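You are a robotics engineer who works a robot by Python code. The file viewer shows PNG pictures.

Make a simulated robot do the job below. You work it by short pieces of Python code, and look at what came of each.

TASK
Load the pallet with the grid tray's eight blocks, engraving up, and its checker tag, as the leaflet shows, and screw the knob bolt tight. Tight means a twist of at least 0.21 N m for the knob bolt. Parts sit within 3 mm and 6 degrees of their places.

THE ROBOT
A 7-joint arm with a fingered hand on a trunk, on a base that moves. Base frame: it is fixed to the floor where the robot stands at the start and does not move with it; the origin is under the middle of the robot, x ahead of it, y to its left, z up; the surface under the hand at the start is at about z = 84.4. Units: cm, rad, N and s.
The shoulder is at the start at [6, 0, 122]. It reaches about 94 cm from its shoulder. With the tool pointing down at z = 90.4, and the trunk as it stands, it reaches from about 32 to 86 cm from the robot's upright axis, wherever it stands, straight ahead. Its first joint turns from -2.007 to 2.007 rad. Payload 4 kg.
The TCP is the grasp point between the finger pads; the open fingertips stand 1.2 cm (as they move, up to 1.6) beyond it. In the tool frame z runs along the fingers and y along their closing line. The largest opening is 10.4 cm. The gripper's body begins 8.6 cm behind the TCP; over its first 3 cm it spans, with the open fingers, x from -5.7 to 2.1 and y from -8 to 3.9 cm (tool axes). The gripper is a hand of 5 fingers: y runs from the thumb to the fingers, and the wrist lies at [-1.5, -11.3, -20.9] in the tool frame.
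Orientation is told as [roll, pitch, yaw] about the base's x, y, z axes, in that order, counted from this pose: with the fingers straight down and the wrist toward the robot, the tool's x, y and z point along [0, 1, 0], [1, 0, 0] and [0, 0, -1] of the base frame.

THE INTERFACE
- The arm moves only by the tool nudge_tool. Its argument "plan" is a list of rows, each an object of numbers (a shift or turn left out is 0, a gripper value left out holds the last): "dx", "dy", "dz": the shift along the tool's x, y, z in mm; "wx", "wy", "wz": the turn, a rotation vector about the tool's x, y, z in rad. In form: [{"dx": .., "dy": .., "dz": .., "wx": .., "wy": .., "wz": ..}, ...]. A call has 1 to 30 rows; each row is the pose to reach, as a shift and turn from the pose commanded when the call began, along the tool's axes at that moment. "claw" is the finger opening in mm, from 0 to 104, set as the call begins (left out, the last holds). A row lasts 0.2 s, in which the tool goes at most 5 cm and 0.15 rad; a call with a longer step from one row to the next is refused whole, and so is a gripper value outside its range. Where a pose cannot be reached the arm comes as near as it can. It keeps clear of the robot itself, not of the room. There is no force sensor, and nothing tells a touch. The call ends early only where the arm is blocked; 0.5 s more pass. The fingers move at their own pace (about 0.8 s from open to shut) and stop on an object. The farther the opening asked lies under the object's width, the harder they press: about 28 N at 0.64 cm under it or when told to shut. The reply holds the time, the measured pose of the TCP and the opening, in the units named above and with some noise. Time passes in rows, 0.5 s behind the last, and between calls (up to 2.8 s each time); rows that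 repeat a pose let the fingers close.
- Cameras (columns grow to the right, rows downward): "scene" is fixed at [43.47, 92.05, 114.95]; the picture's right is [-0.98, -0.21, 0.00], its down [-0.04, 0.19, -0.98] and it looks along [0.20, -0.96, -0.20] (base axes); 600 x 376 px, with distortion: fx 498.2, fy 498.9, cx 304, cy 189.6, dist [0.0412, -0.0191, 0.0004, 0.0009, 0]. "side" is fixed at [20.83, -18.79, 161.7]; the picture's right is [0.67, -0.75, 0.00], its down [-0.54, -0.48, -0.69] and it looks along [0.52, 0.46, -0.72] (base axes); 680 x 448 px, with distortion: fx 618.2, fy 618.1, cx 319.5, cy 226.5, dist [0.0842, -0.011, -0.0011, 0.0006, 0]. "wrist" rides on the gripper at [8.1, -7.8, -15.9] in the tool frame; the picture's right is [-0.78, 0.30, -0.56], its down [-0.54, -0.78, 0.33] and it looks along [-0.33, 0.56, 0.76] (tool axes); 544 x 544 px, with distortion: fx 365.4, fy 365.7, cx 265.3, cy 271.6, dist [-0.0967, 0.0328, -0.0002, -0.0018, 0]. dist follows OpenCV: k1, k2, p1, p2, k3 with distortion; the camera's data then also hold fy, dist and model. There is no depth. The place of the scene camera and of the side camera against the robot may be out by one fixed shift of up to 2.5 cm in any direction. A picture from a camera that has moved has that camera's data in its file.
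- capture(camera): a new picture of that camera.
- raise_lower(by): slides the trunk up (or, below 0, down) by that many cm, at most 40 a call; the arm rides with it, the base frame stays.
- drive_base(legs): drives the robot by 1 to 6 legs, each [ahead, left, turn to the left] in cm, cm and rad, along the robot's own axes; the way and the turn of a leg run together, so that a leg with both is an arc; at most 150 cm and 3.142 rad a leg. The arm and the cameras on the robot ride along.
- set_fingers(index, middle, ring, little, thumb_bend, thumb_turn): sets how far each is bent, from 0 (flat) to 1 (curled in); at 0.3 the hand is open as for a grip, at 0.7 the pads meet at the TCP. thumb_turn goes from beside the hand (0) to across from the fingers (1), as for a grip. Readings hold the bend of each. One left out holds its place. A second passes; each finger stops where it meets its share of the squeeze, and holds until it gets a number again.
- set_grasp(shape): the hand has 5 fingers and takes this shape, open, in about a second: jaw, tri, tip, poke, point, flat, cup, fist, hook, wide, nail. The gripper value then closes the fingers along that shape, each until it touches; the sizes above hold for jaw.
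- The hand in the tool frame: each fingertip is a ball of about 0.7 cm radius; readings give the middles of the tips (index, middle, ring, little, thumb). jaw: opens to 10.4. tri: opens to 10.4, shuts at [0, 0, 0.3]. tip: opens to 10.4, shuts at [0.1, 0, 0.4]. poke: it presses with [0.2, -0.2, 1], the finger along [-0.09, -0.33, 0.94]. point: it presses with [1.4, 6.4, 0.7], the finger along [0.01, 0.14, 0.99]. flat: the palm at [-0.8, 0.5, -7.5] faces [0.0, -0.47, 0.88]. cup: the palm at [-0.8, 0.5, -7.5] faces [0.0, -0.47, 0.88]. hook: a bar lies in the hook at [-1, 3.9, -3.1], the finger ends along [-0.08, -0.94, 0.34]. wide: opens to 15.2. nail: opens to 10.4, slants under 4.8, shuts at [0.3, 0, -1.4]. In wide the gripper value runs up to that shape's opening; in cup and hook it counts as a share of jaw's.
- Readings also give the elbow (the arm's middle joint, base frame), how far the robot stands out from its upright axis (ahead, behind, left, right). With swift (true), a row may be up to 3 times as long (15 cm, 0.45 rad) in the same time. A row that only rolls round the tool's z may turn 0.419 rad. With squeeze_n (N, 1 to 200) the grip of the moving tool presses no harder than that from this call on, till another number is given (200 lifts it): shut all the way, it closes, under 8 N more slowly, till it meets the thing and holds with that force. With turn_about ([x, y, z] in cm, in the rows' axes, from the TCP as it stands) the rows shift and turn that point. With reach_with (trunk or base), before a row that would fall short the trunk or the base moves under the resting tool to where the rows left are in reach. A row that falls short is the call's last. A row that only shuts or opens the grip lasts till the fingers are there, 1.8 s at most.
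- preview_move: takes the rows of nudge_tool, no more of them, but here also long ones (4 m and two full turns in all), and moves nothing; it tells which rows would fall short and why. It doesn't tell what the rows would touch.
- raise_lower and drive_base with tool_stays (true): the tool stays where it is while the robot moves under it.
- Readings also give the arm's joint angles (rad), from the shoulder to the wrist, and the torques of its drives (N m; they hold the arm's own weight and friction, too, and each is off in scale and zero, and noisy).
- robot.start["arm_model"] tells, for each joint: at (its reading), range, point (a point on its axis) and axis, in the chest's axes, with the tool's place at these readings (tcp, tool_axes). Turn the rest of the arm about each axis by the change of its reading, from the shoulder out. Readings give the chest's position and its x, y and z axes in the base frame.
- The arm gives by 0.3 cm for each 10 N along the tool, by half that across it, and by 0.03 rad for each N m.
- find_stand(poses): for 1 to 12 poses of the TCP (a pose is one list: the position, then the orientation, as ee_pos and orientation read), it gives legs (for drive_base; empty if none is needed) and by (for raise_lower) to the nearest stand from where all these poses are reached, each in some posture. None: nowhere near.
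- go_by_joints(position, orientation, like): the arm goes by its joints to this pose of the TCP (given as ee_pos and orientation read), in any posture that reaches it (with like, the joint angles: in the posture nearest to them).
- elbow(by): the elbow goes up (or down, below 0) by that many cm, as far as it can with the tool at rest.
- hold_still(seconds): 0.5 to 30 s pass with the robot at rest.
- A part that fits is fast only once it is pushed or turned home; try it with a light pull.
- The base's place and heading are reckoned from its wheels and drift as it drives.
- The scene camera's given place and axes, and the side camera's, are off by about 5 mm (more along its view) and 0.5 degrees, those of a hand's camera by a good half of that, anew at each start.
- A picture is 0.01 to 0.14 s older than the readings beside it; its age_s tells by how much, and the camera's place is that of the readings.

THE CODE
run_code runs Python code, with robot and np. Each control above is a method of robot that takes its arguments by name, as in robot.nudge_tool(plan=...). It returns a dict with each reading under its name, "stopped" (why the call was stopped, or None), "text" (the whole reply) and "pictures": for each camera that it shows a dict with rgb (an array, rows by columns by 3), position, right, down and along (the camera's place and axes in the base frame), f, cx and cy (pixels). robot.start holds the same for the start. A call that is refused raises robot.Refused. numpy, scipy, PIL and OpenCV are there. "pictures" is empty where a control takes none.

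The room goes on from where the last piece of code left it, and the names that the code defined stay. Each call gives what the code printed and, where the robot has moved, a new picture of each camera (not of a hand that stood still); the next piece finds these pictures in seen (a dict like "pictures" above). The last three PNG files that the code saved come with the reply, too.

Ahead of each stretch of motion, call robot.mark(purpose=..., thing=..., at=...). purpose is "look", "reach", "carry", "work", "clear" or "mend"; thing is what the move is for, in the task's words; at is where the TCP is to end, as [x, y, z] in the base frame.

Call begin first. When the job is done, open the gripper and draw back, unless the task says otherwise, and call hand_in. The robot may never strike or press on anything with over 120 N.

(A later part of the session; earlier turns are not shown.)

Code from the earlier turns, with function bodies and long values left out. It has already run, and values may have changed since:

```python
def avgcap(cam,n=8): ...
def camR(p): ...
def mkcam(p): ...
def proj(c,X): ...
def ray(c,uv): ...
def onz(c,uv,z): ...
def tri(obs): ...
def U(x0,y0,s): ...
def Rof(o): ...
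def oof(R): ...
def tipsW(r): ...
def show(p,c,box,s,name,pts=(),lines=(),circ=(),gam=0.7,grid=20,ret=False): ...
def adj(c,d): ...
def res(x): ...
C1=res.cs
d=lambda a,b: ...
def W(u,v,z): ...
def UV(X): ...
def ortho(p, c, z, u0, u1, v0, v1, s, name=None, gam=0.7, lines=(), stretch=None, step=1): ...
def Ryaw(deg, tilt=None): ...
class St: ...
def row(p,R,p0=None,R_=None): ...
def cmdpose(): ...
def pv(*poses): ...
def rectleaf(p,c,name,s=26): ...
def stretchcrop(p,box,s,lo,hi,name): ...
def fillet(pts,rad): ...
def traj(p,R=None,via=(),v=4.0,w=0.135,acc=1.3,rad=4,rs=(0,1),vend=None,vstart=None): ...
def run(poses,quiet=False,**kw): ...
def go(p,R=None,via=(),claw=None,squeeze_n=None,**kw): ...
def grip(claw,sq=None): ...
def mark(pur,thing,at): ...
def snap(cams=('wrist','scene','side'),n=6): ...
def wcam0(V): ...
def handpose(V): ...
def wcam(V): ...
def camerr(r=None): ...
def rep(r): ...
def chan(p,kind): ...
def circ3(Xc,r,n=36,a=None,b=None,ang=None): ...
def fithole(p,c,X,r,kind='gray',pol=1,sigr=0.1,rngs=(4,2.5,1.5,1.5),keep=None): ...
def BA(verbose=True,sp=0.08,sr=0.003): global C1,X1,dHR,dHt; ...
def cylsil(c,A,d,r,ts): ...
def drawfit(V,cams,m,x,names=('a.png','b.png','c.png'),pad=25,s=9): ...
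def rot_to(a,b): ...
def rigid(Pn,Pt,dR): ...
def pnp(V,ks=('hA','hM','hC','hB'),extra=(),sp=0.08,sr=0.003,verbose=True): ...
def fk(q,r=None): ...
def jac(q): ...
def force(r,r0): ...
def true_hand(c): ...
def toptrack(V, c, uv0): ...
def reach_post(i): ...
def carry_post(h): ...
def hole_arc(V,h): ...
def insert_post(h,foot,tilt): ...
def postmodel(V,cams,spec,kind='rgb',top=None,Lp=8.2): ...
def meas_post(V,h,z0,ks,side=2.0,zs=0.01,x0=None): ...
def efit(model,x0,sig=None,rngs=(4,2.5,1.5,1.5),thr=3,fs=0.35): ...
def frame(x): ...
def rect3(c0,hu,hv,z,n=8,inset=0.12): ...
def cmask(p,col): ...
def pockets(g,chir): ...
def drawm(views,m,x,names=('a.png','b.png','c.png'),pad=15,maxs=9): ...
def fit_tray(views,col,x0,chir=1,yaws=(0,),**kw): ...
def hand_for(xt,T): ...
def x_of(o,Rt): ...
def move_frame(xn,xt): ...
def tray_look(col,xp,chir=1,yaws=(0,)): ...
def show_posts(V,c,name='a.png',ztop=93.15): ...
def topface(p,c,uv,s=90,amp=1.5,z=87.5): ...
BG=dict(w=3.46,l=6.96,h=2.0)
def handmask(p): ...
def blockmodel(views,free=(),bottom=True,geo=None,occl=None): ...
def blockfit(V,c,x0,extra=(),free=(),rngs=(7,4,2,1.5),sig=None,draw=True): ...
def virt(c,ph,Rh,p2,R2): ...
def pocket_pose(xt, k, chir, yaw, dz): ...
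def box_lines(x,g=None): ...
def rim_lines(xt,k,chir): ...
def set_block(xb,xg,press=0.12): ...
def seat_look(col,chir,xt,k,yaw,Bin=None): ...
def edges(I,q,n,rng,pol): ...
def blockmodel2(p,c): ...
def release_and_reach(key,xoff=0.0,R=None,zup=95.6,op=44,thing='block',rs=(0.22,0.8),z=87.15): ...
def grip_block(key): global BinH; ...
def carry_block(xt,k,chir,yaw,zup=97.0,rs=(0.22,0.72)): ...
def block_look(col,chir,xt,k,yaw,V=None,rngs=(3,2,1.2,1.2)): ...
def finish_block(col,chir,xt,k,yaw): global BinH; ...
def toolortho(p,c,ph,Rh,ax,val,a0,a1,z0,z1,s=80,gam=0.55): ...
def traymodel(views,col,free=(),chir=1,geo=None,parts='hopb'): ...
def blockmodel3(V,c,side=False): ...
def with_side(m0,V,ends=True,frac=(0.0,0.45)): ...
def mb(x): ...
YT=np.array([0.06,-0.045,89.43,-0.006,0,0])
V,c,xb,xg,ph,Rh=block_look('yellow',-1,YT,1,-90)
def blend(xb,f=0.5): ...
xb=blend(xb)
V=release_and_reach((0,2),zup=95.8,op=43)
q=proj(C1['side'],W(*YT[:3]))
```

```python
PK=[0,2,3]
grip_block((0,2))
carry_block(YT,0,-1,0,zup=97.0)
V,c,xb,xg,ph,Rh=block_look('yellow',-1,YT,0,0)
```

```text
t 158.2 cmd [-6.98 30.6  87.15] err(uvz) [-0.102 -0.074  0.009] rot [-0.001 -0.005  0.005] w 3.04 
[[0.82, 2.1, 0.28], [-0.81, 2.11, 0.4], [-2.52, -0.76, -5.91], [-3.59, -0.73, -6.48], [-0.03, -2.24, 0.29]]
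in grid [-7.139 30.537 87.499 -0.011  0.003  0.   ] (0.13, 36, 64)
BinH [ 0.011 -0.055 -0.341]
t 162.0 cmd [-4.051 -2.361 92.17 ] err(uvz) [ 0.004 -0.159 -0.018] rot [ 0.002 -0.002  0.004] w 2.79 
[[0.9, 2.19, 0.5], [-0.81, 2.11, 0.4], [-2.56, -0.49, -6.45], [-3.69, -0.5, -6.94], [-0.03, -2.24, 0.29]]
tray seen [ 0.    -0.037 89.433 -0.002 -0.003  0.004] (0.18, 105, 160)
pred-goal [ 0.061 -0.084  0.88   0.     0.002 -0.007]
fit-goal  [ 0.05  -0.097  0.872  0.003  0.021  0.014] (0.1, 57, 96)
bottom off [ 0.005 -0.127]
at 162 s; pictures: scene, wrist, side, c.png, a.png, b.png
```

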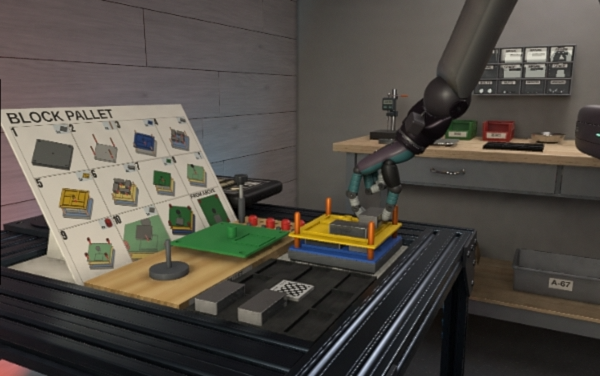

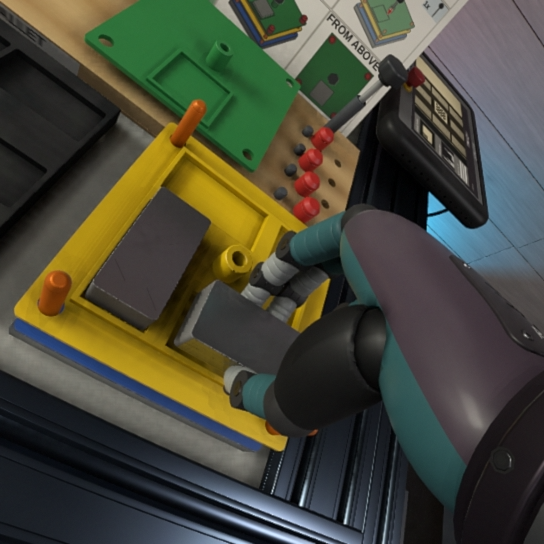

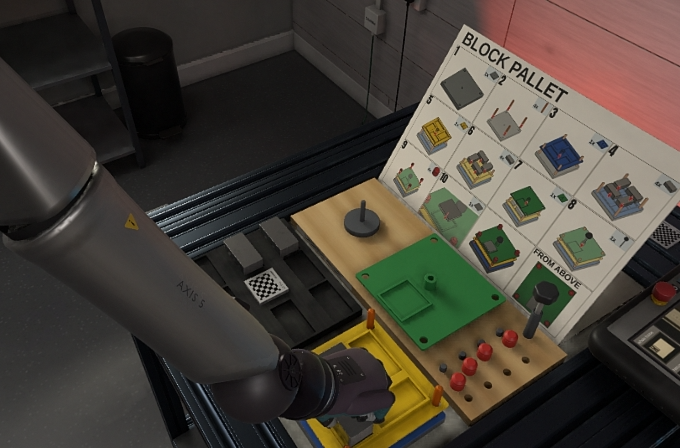

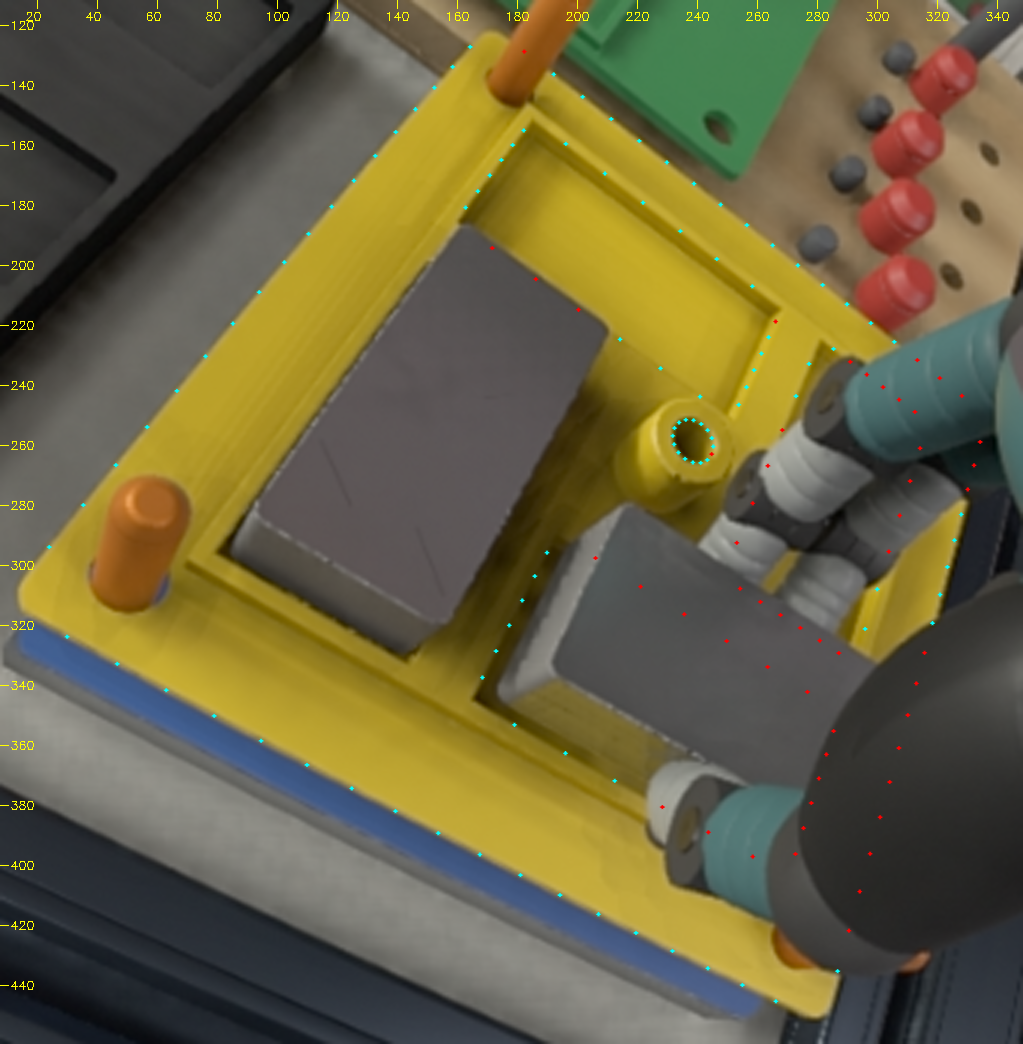

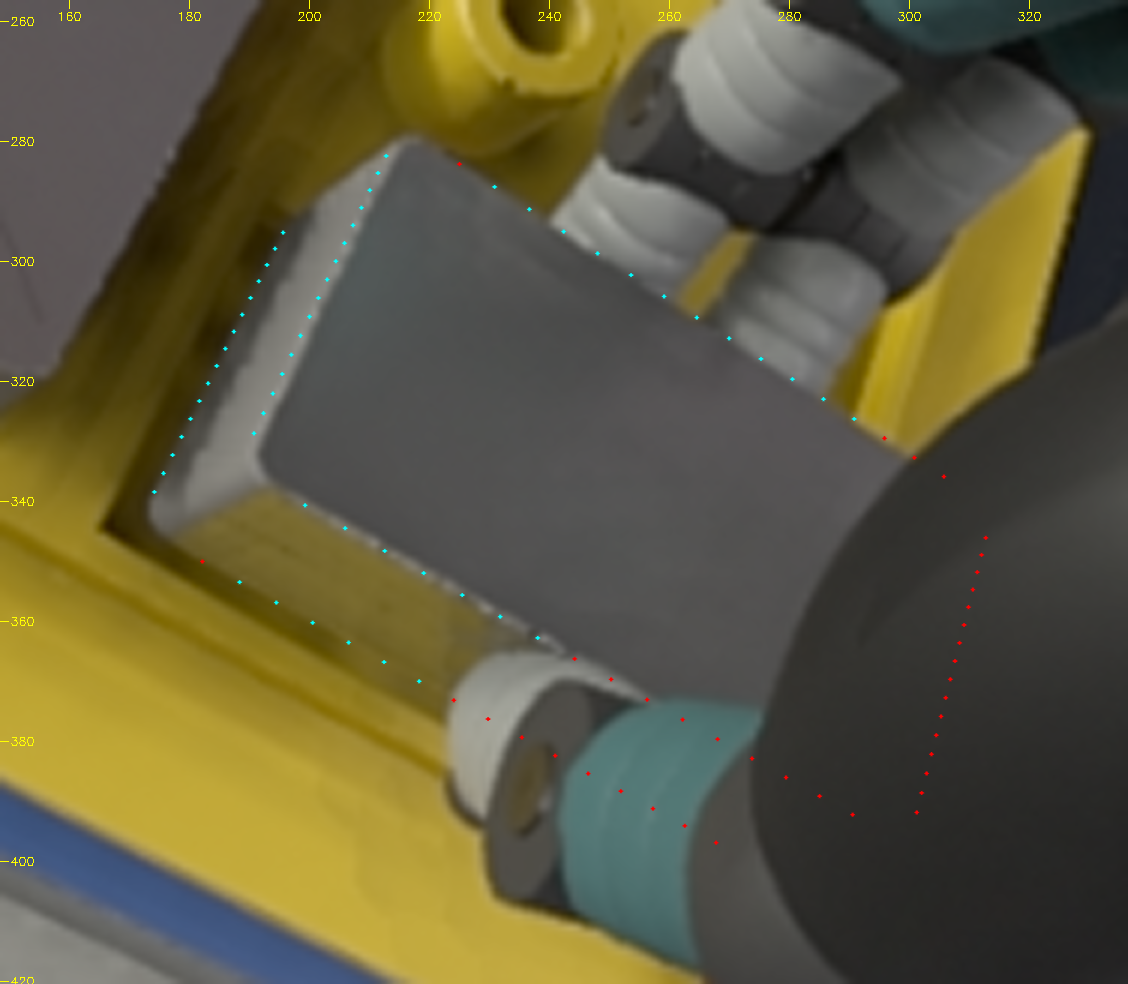

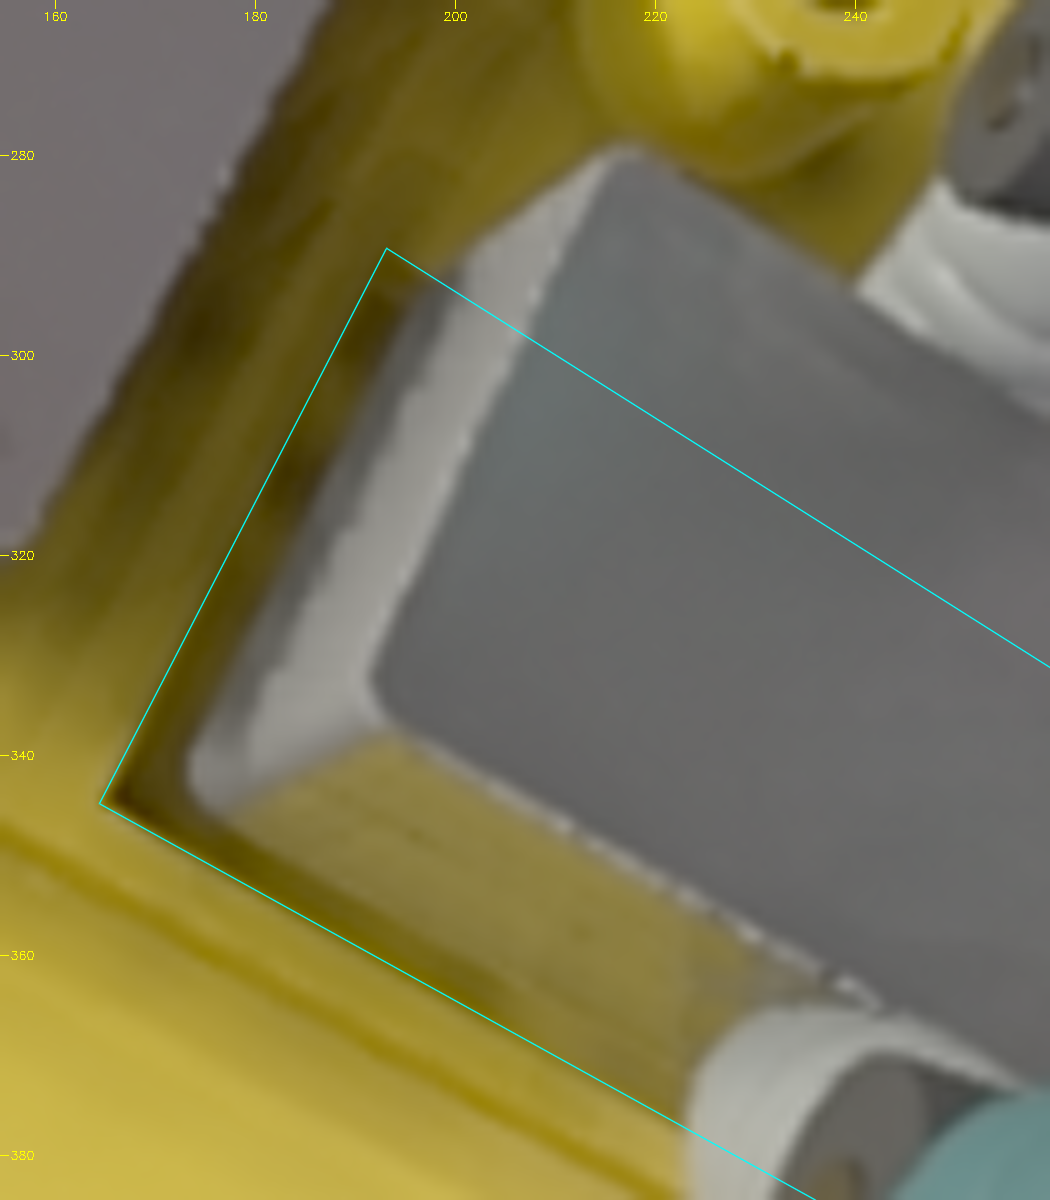

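```python
xb=blend(xb); print(xb-xg)
V,c=finish_block('yellow',-1,YT,0,0)
```

```text
[ 0.027 -0.112  0.873  0.003  0.01   0.007]
t 163.7 cmd [-4.075 -2.247 91.178] err(uvz) [ 0.019 -0.23   0.079] rot [ 0.002 -0.005 -0.001] w 2.77 
F [-0.883 -0.903 -0.028] [[0.83, 2.01, 0.45], [-0.81, 2.11, 0.4], [-2.5, -0.48, -6.56], [-3.69, -0.5, -6.94], [-0.14, -2.35, 0.34]]
tray seen [ 0.022 -0.142 89.521 -0.004 -0.007  0.001] (0.2, 103, 160)
pred-goal [ 0.003  0.039 -0.085 -0.004  0.001  0.003]
at 164 s; pictures: scene, wrist, side, a.png, b.png
```

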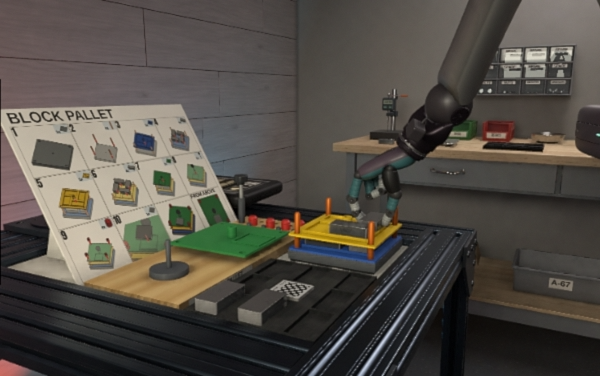

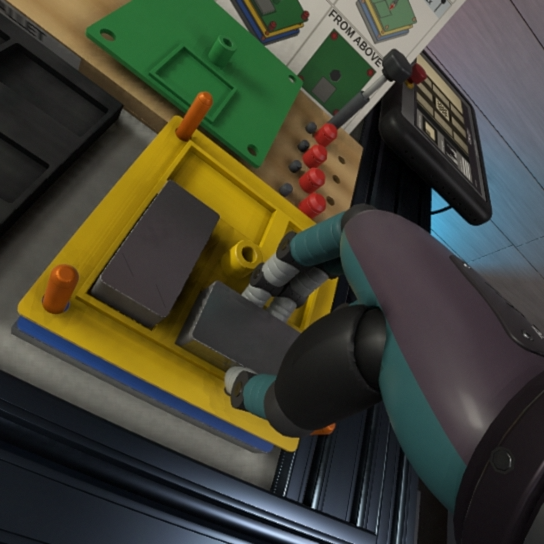

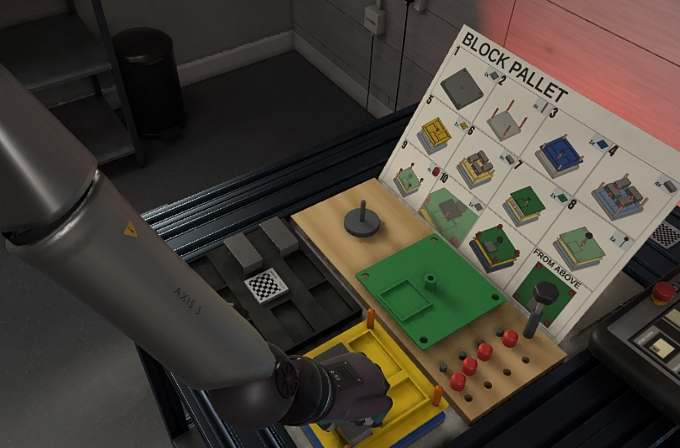

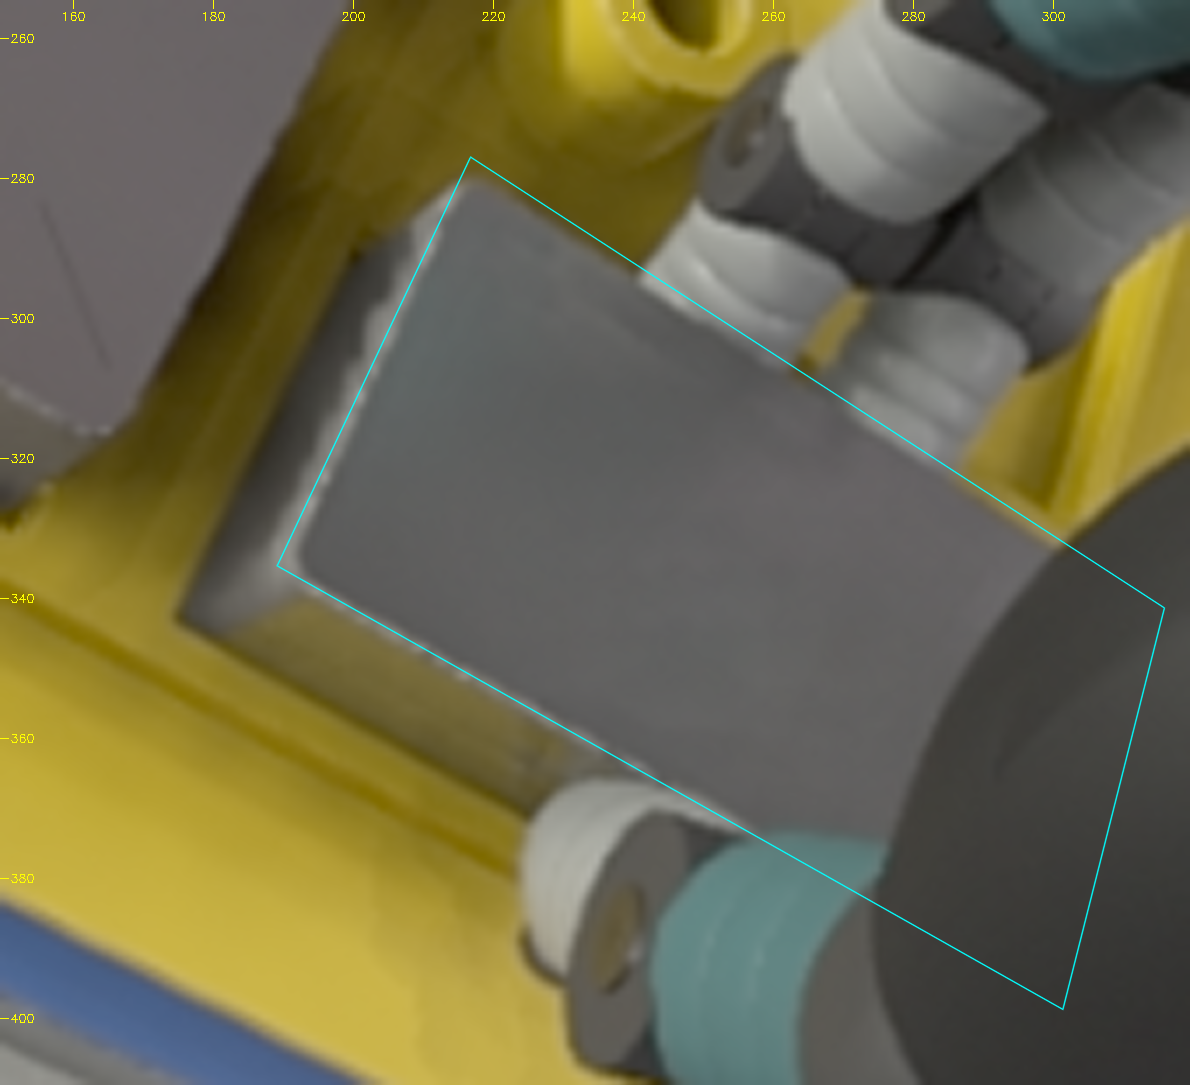

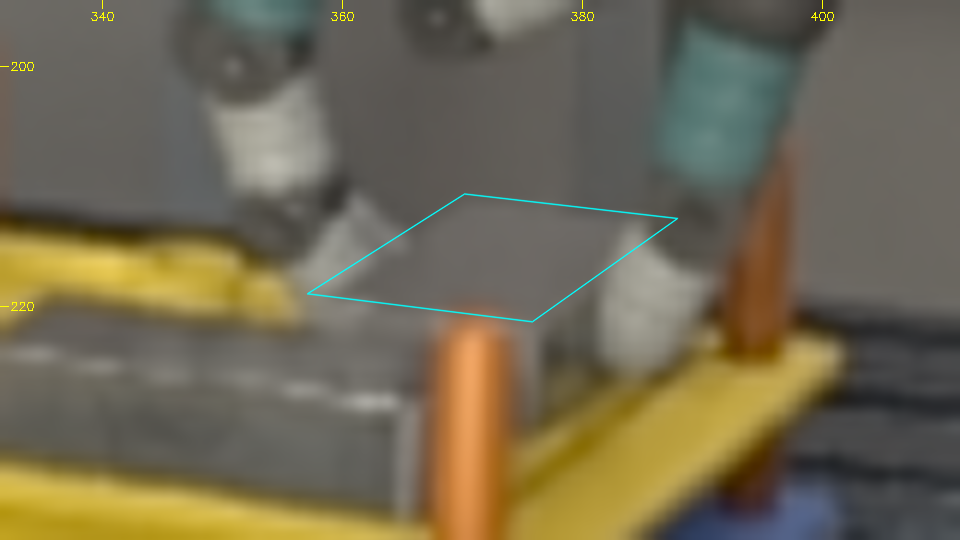

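```python
V=release_and_reach((1,2),zup=95.8,op=43)
q=proj(C1['side'],W(*YT[:3])); show(V['side'],C1['side'],(q[0]-90,q[1]-80,q[0]+90,q[1]+62),6,'b.png',lines=box_lines(pocket_pose(YT,0,-1,0,0))[:1])
for yw in (-90,90): pv((W(-0.3,30.5,97),Ryaw(0)),(W(2.4,-4.2,97),Ryaw(yw)),(W(2.4,-4.2,91.2),Ryaw(yw)))
```

```text
t 165.1 cmd [-4.075 -2.247 91.178] err(uvz) [ 0.011 -0.28   0.049] rot [ 0.001 -0.004 -0.001] w 4.43 
t 168.6 cmd [-0.27 30.6  87.15] err(uvz) [-0.051 -0.007  0.082] rot [ 0.001 -0.007  0.004] w 4.43 
block in tool [-0.042 -0.007 -0.268]
at 169 s; pictures: scene, wrist, side, a.png, b.png
```

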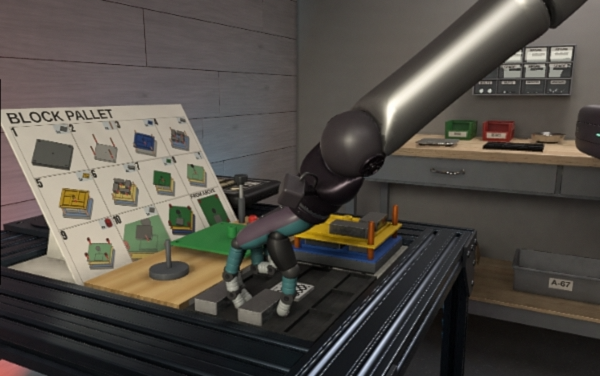

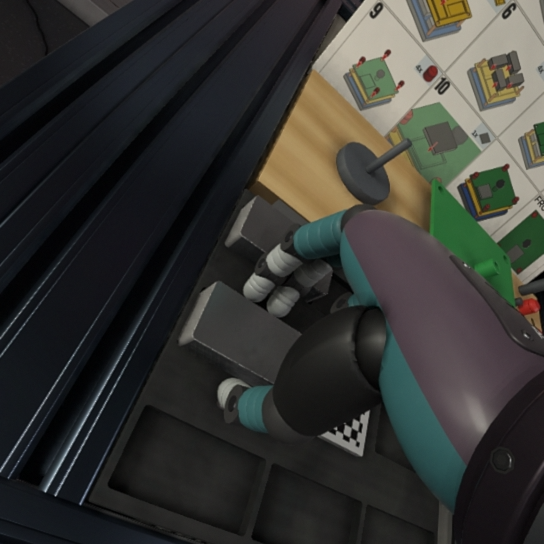

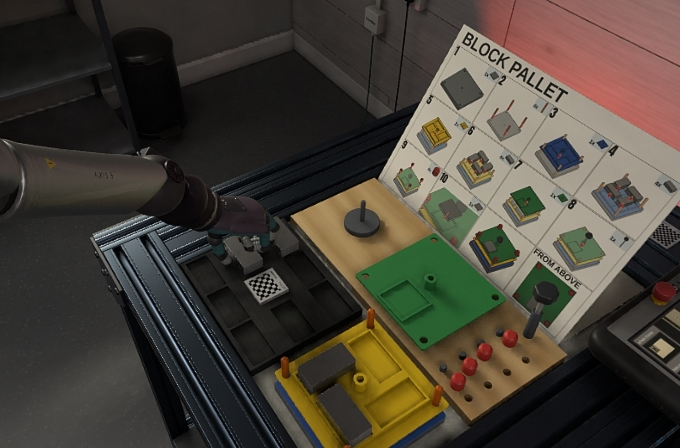

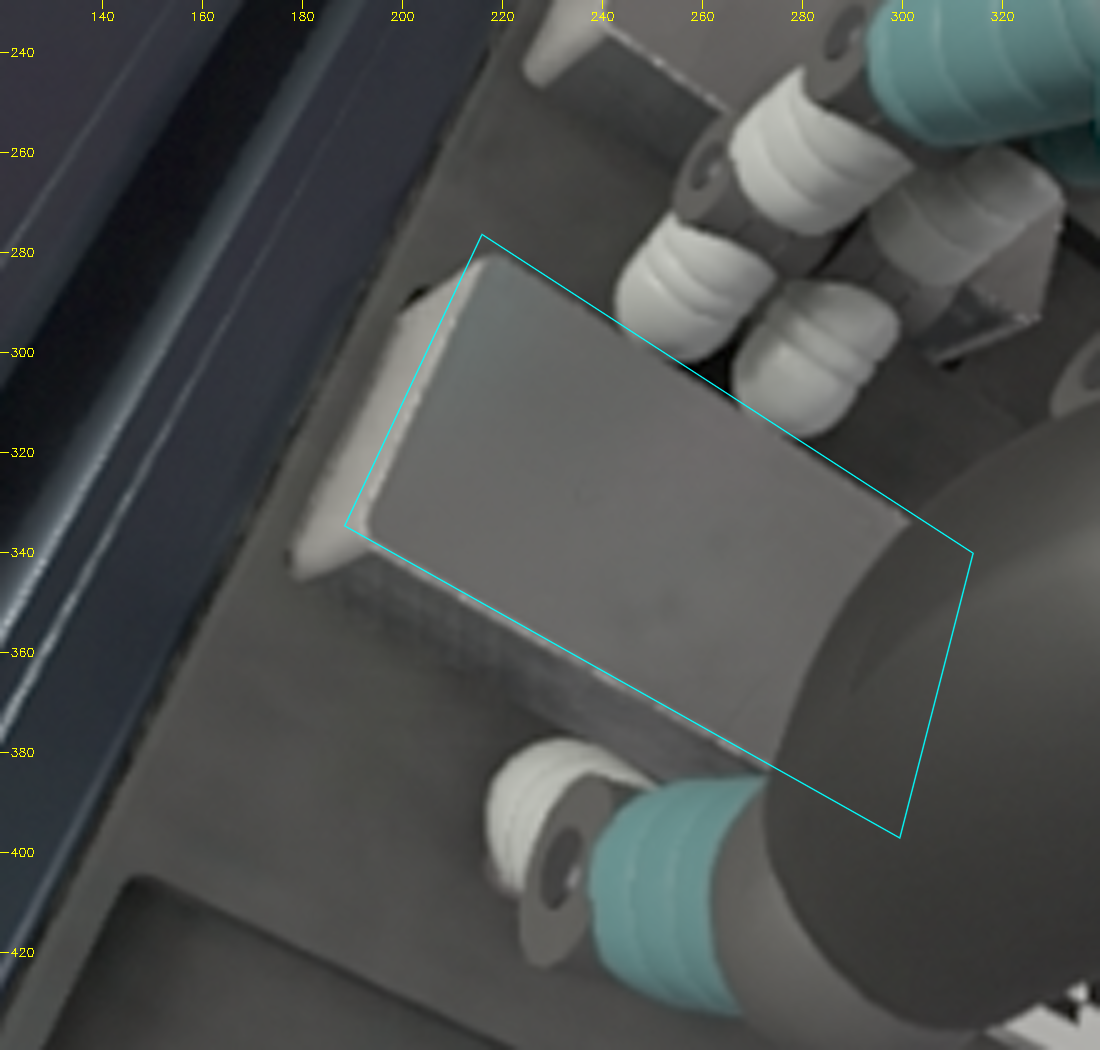

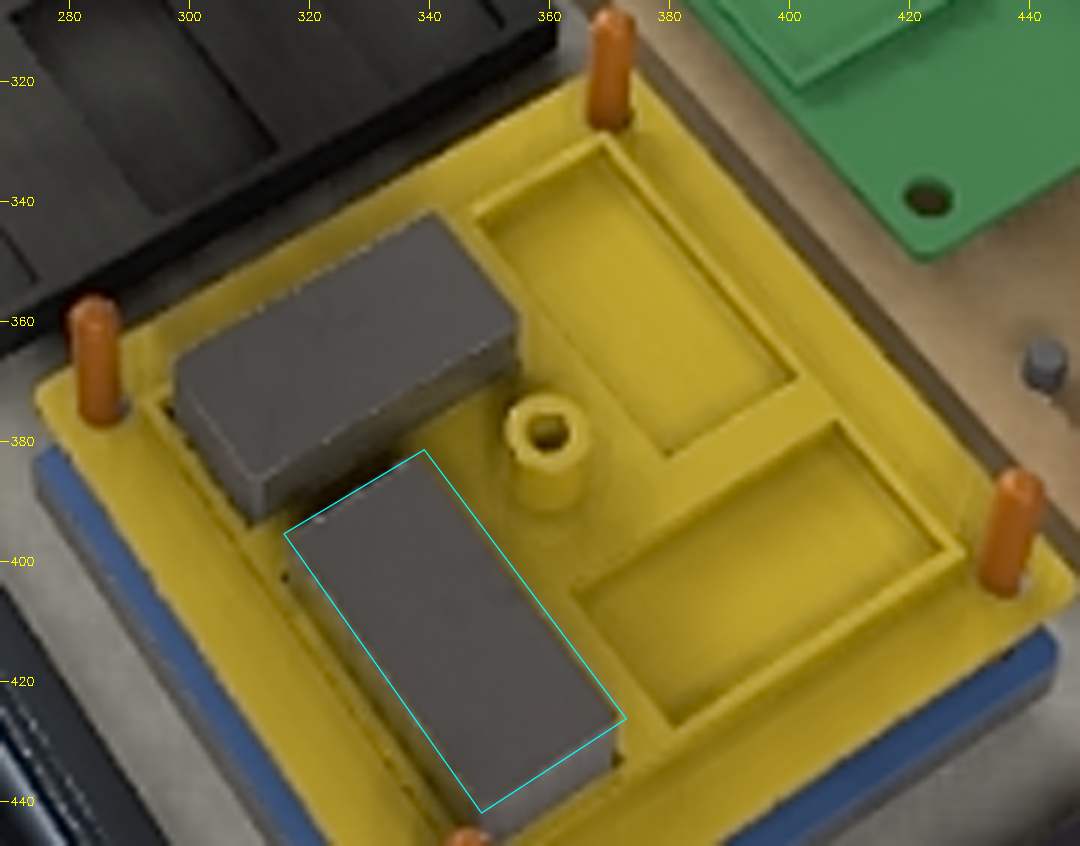

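```python
txt=pv((W(-0.3,30.5,97),Ryaw(0)),(W(2.4,-4.2,97),Ryaw(-90)),(W(2.4,-4.2,91.2),Ryaw(-90))); print(txt)
PK=[2,3]
grip_block((1,2))
carry_block(YT,3,-1,-90,zup=97.0)
V,c,xb,xg,ph,Rh=block_look('yellow',-1,YT,3,-90)
```

```text
every row is in reach
t 170.2 cmd [-0.27 30.6  87.15] err(uvz) [-0.057 -0.084  0.038] rot [-0.001 -0.004  0.006] w 2.82 
[[0.86, 2.0, 0.2], [-0.84, 1.97, 0.39], [-2.42, -0.67, -6.15], [-3.56, -0.87, -6.72], [0.03, -2.32, 0.27]]
in grid [-0.484 30.462 87.499 -0.004  0.003  0.   ] (0.11, 35, 64)
BinH [-0.053 -0.156 -0.312]
t 175.1 cmd [ 2.499 -4.292 92.199] err(uvz) [ 0.137 -0.182  0.041] rot [-0.003 -0.006  0.002] w 2.79 
[[0.86, 2.0, 0.2], [-0.84, 1.97, 0.39], [-2.48, -0.49, -6.54], [-3.68, -0.49, -7.03], [0.03, -2.32, 0.27]]
tray seen [ 0.104 -0.068 89.411 -0.003 -0.002  0.002] (0.14, 64, 136)
pred-goal [ 0.083 -0.092  0.947 -0.002 -0.004 -0.   ]
fit-goal  [ 0.035 -0.066  0.944  0.002 -0.028  0.01 ] (0.12, 52, 96)
bottom off [ 0.095 -0.087]
at 175 s; pictures: scene, wrist, side, c.png, a.png, b.png
```

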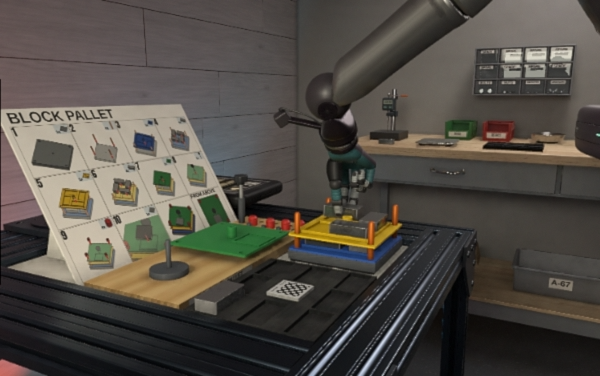

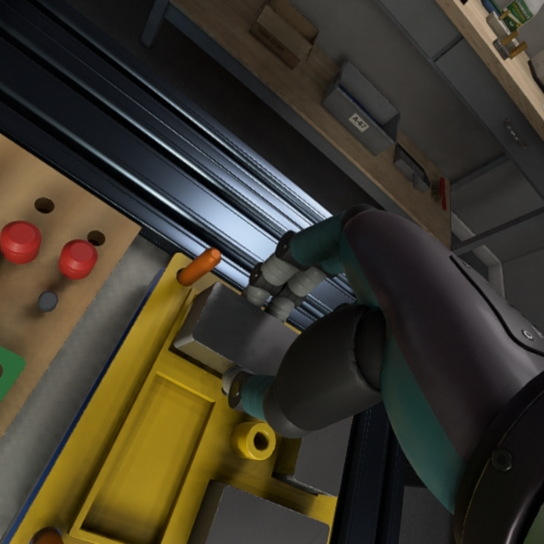

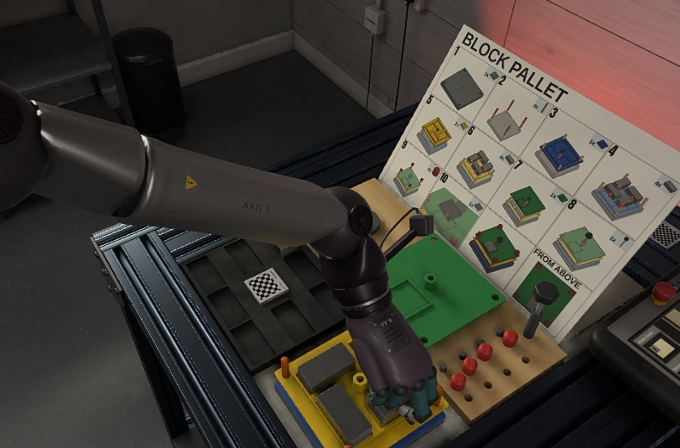

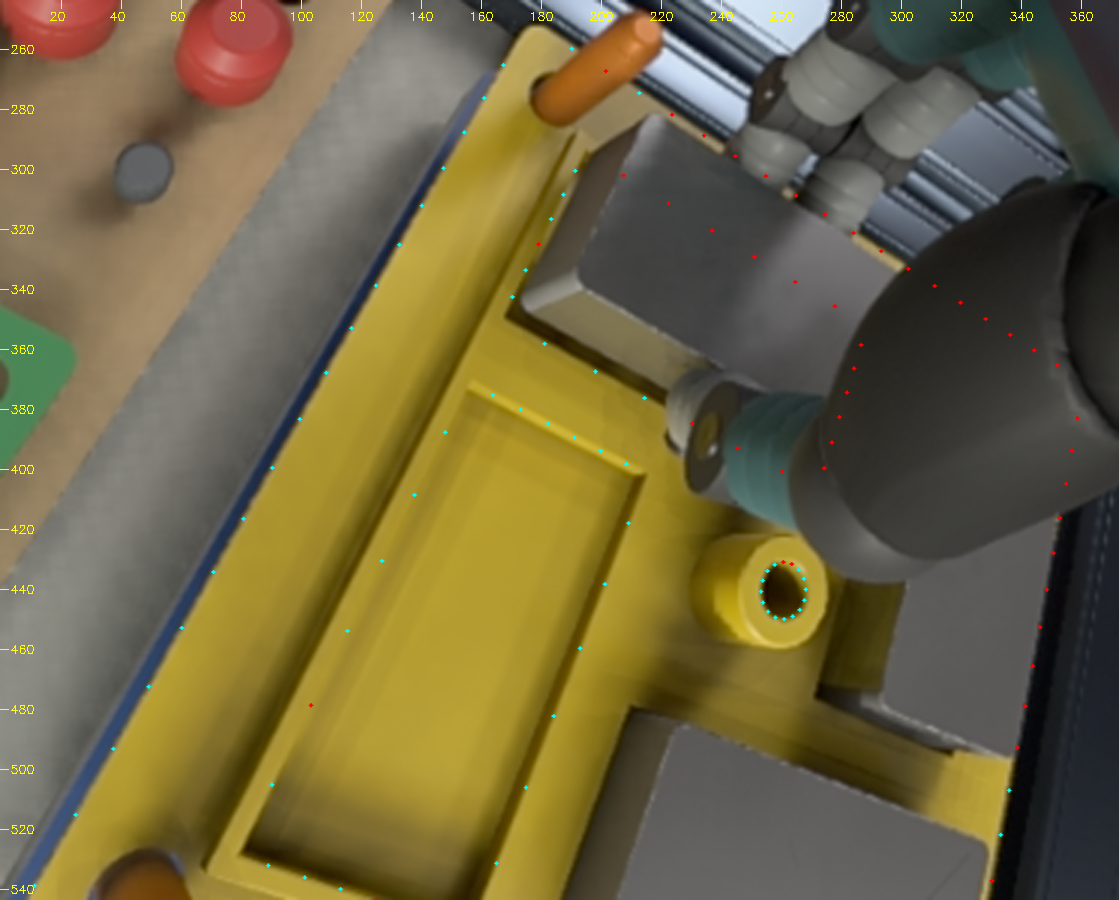

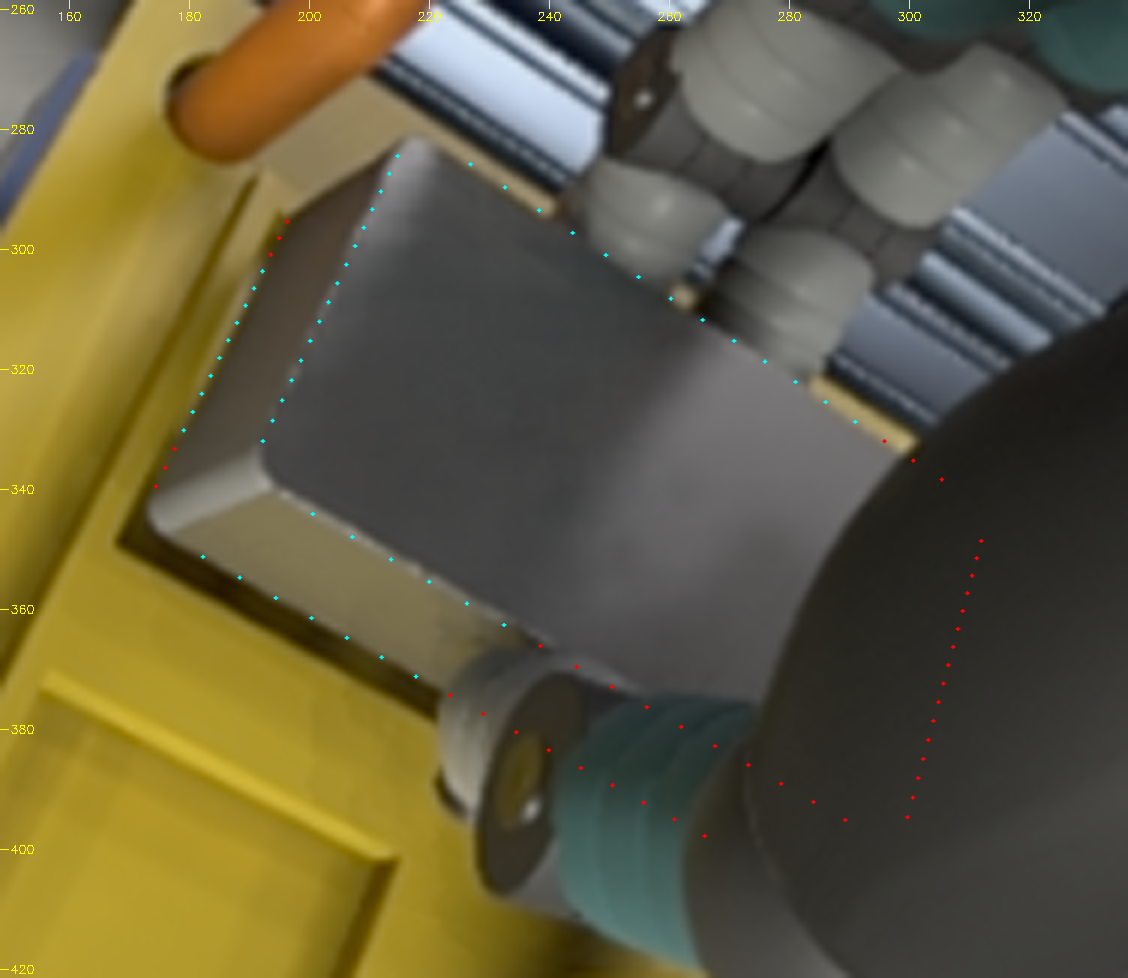

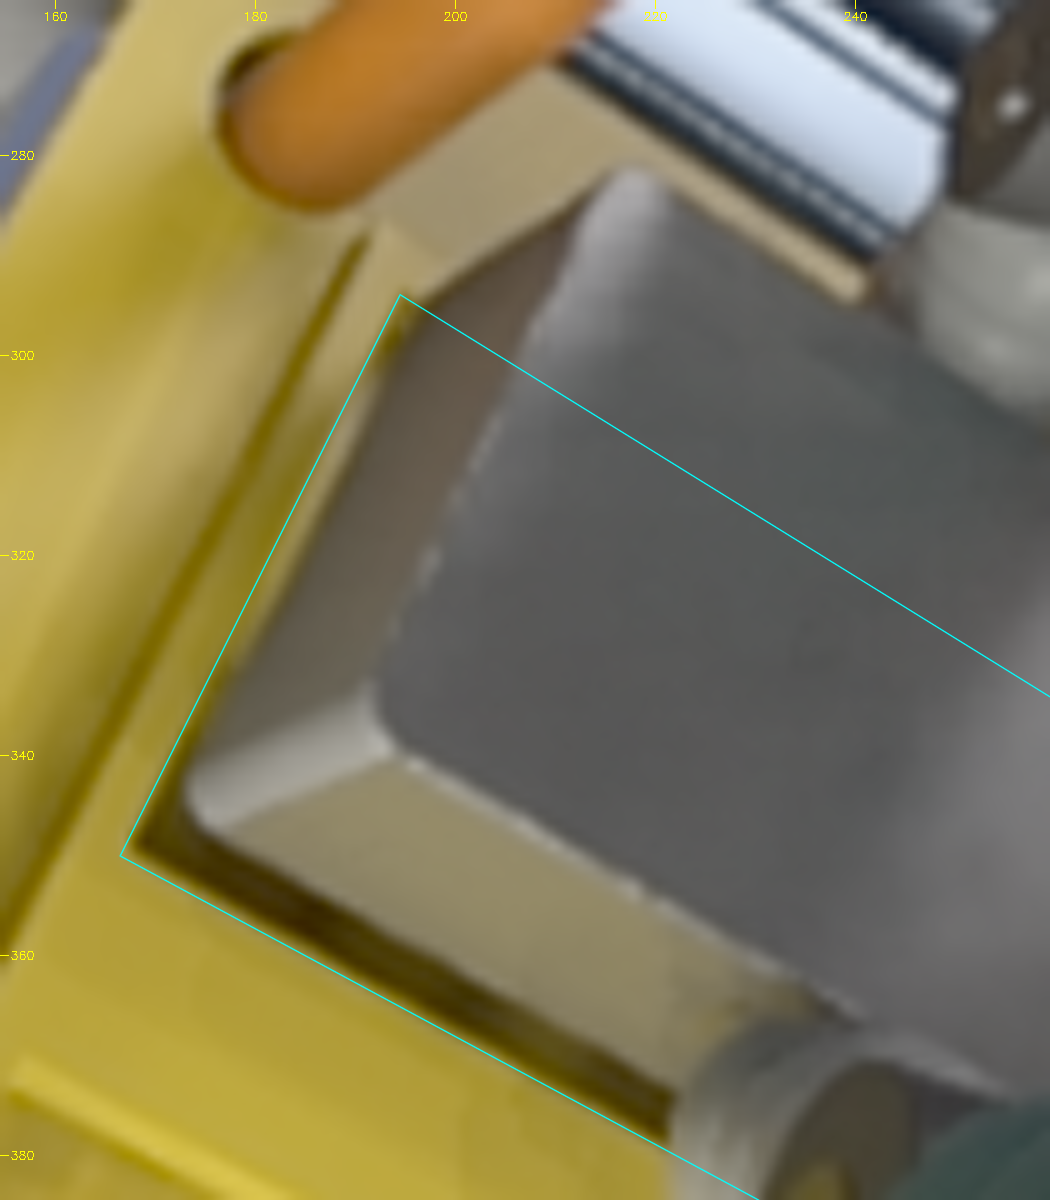

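```python
xb=blend(xb,0.4); print(xb-xg)
V,c=finish_block('yellow',-1,YT,3,-90)
```

```text
[ 0.071 -0.079  0.945  0.002 -0.011  0.004]
t 176.6 cmd [ 2.424 -4.212 91.135] err(uvz) [ 0.236 -0.129  0.105] rot [-0.004 -0.004  0.003] w 2.79 
F [-1.795  0.07  -0.11 ] [[0.86, 2.0, 0.2], [-0.84, 1.97, 0.39], [-2.48, -0.49, -6.54], [-3.68, -0.49, -7.03], [0.03, -2.32, 0.27]]
tray seen [ 0.231 -0.006 89.417 -0.004 -0.003  0.004] (0.18, 60, 136)
pred-goal [-0.024 -0.008 -0.07   0.003  0.002 -0.001]
at 177 s; pictures: scene, wrist, side, a.png, b.png
```

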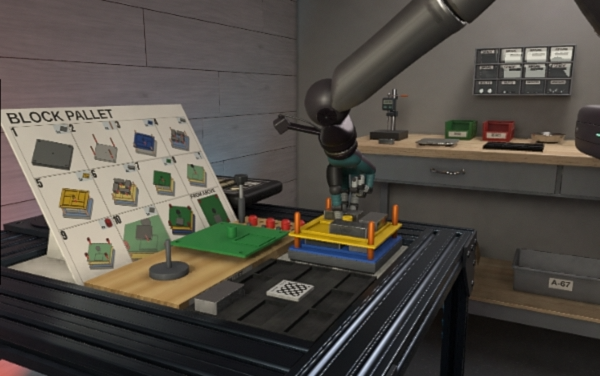

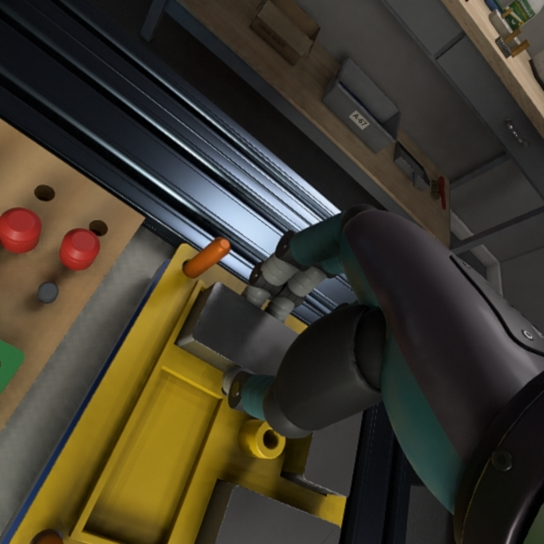

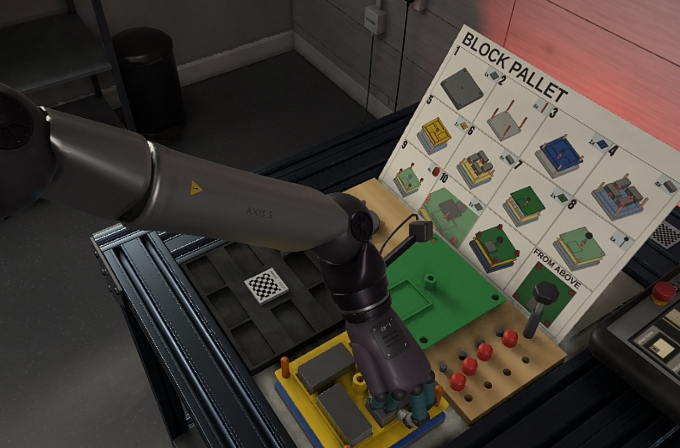

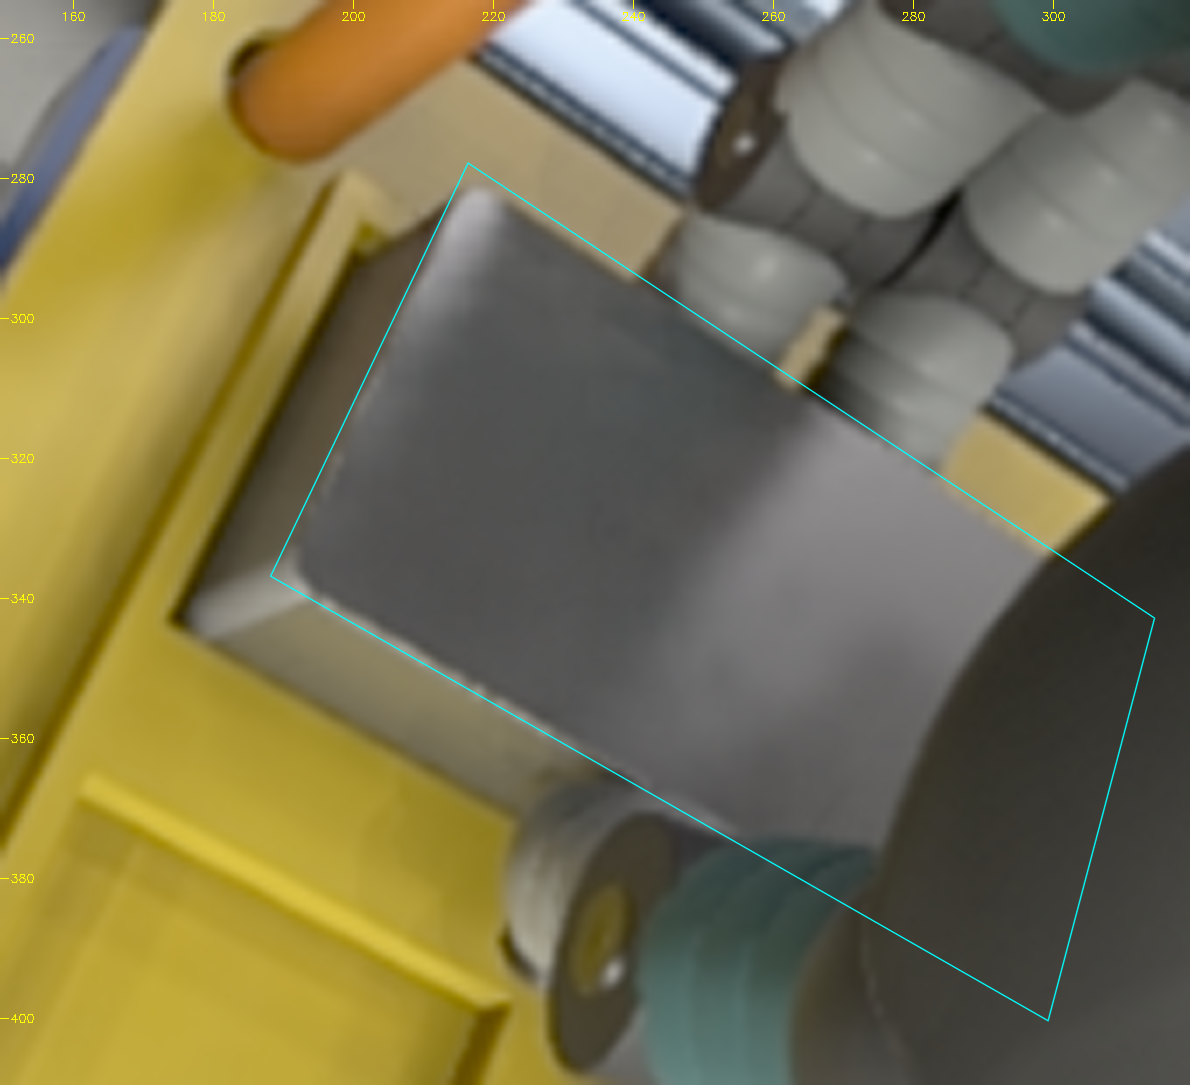

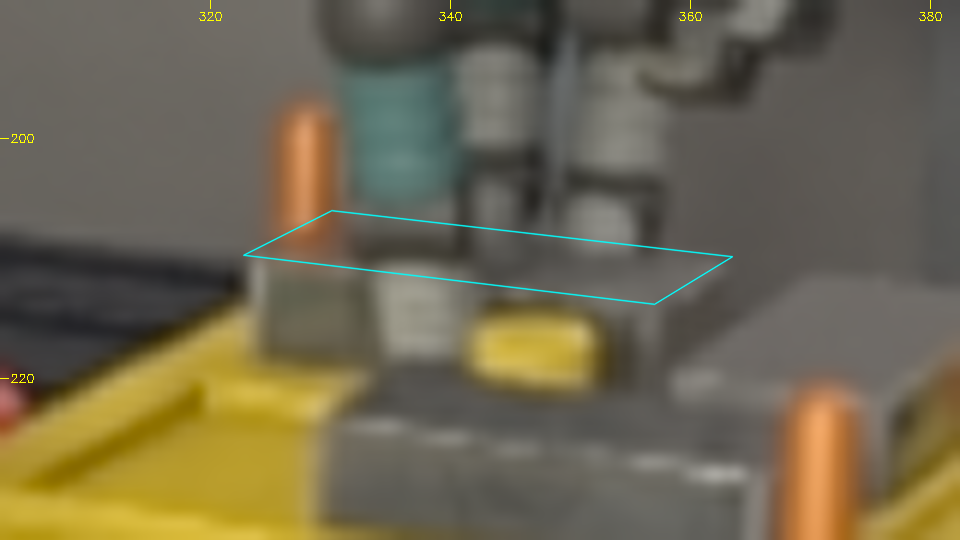

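```python
V=release_and_reach((2,2),xoff=-1.2,zup=95.8,op=43)
q=proj(C1['side'],W(*YT[:3])); show(V['side'],C1['side'],(q[0]-90,q[1]-80,q[0]+90,q[1]+62),6,'b.png',lines=box_lines(pocket_pose(YT,3,-1,-90,0))[:1])
```

```text
t 178.0 cmd [ 2.424 -4.212 91.135] err(uvz) [ 0.09  -0.287  0.09 ] rot [-0.006 -0.001  0.003] w 4.28 
t 182.5 cmd [ 6.39 29.4  87.15] err(uvz) [-0.072 -0.068  0.103] rot [-0.002 -0.     0.   ] w 4.28 
block in tool [ 1.217  0.012 -0.25 ]
at 182 s; pictures: scene, wrist, side, a.png, b.png
```

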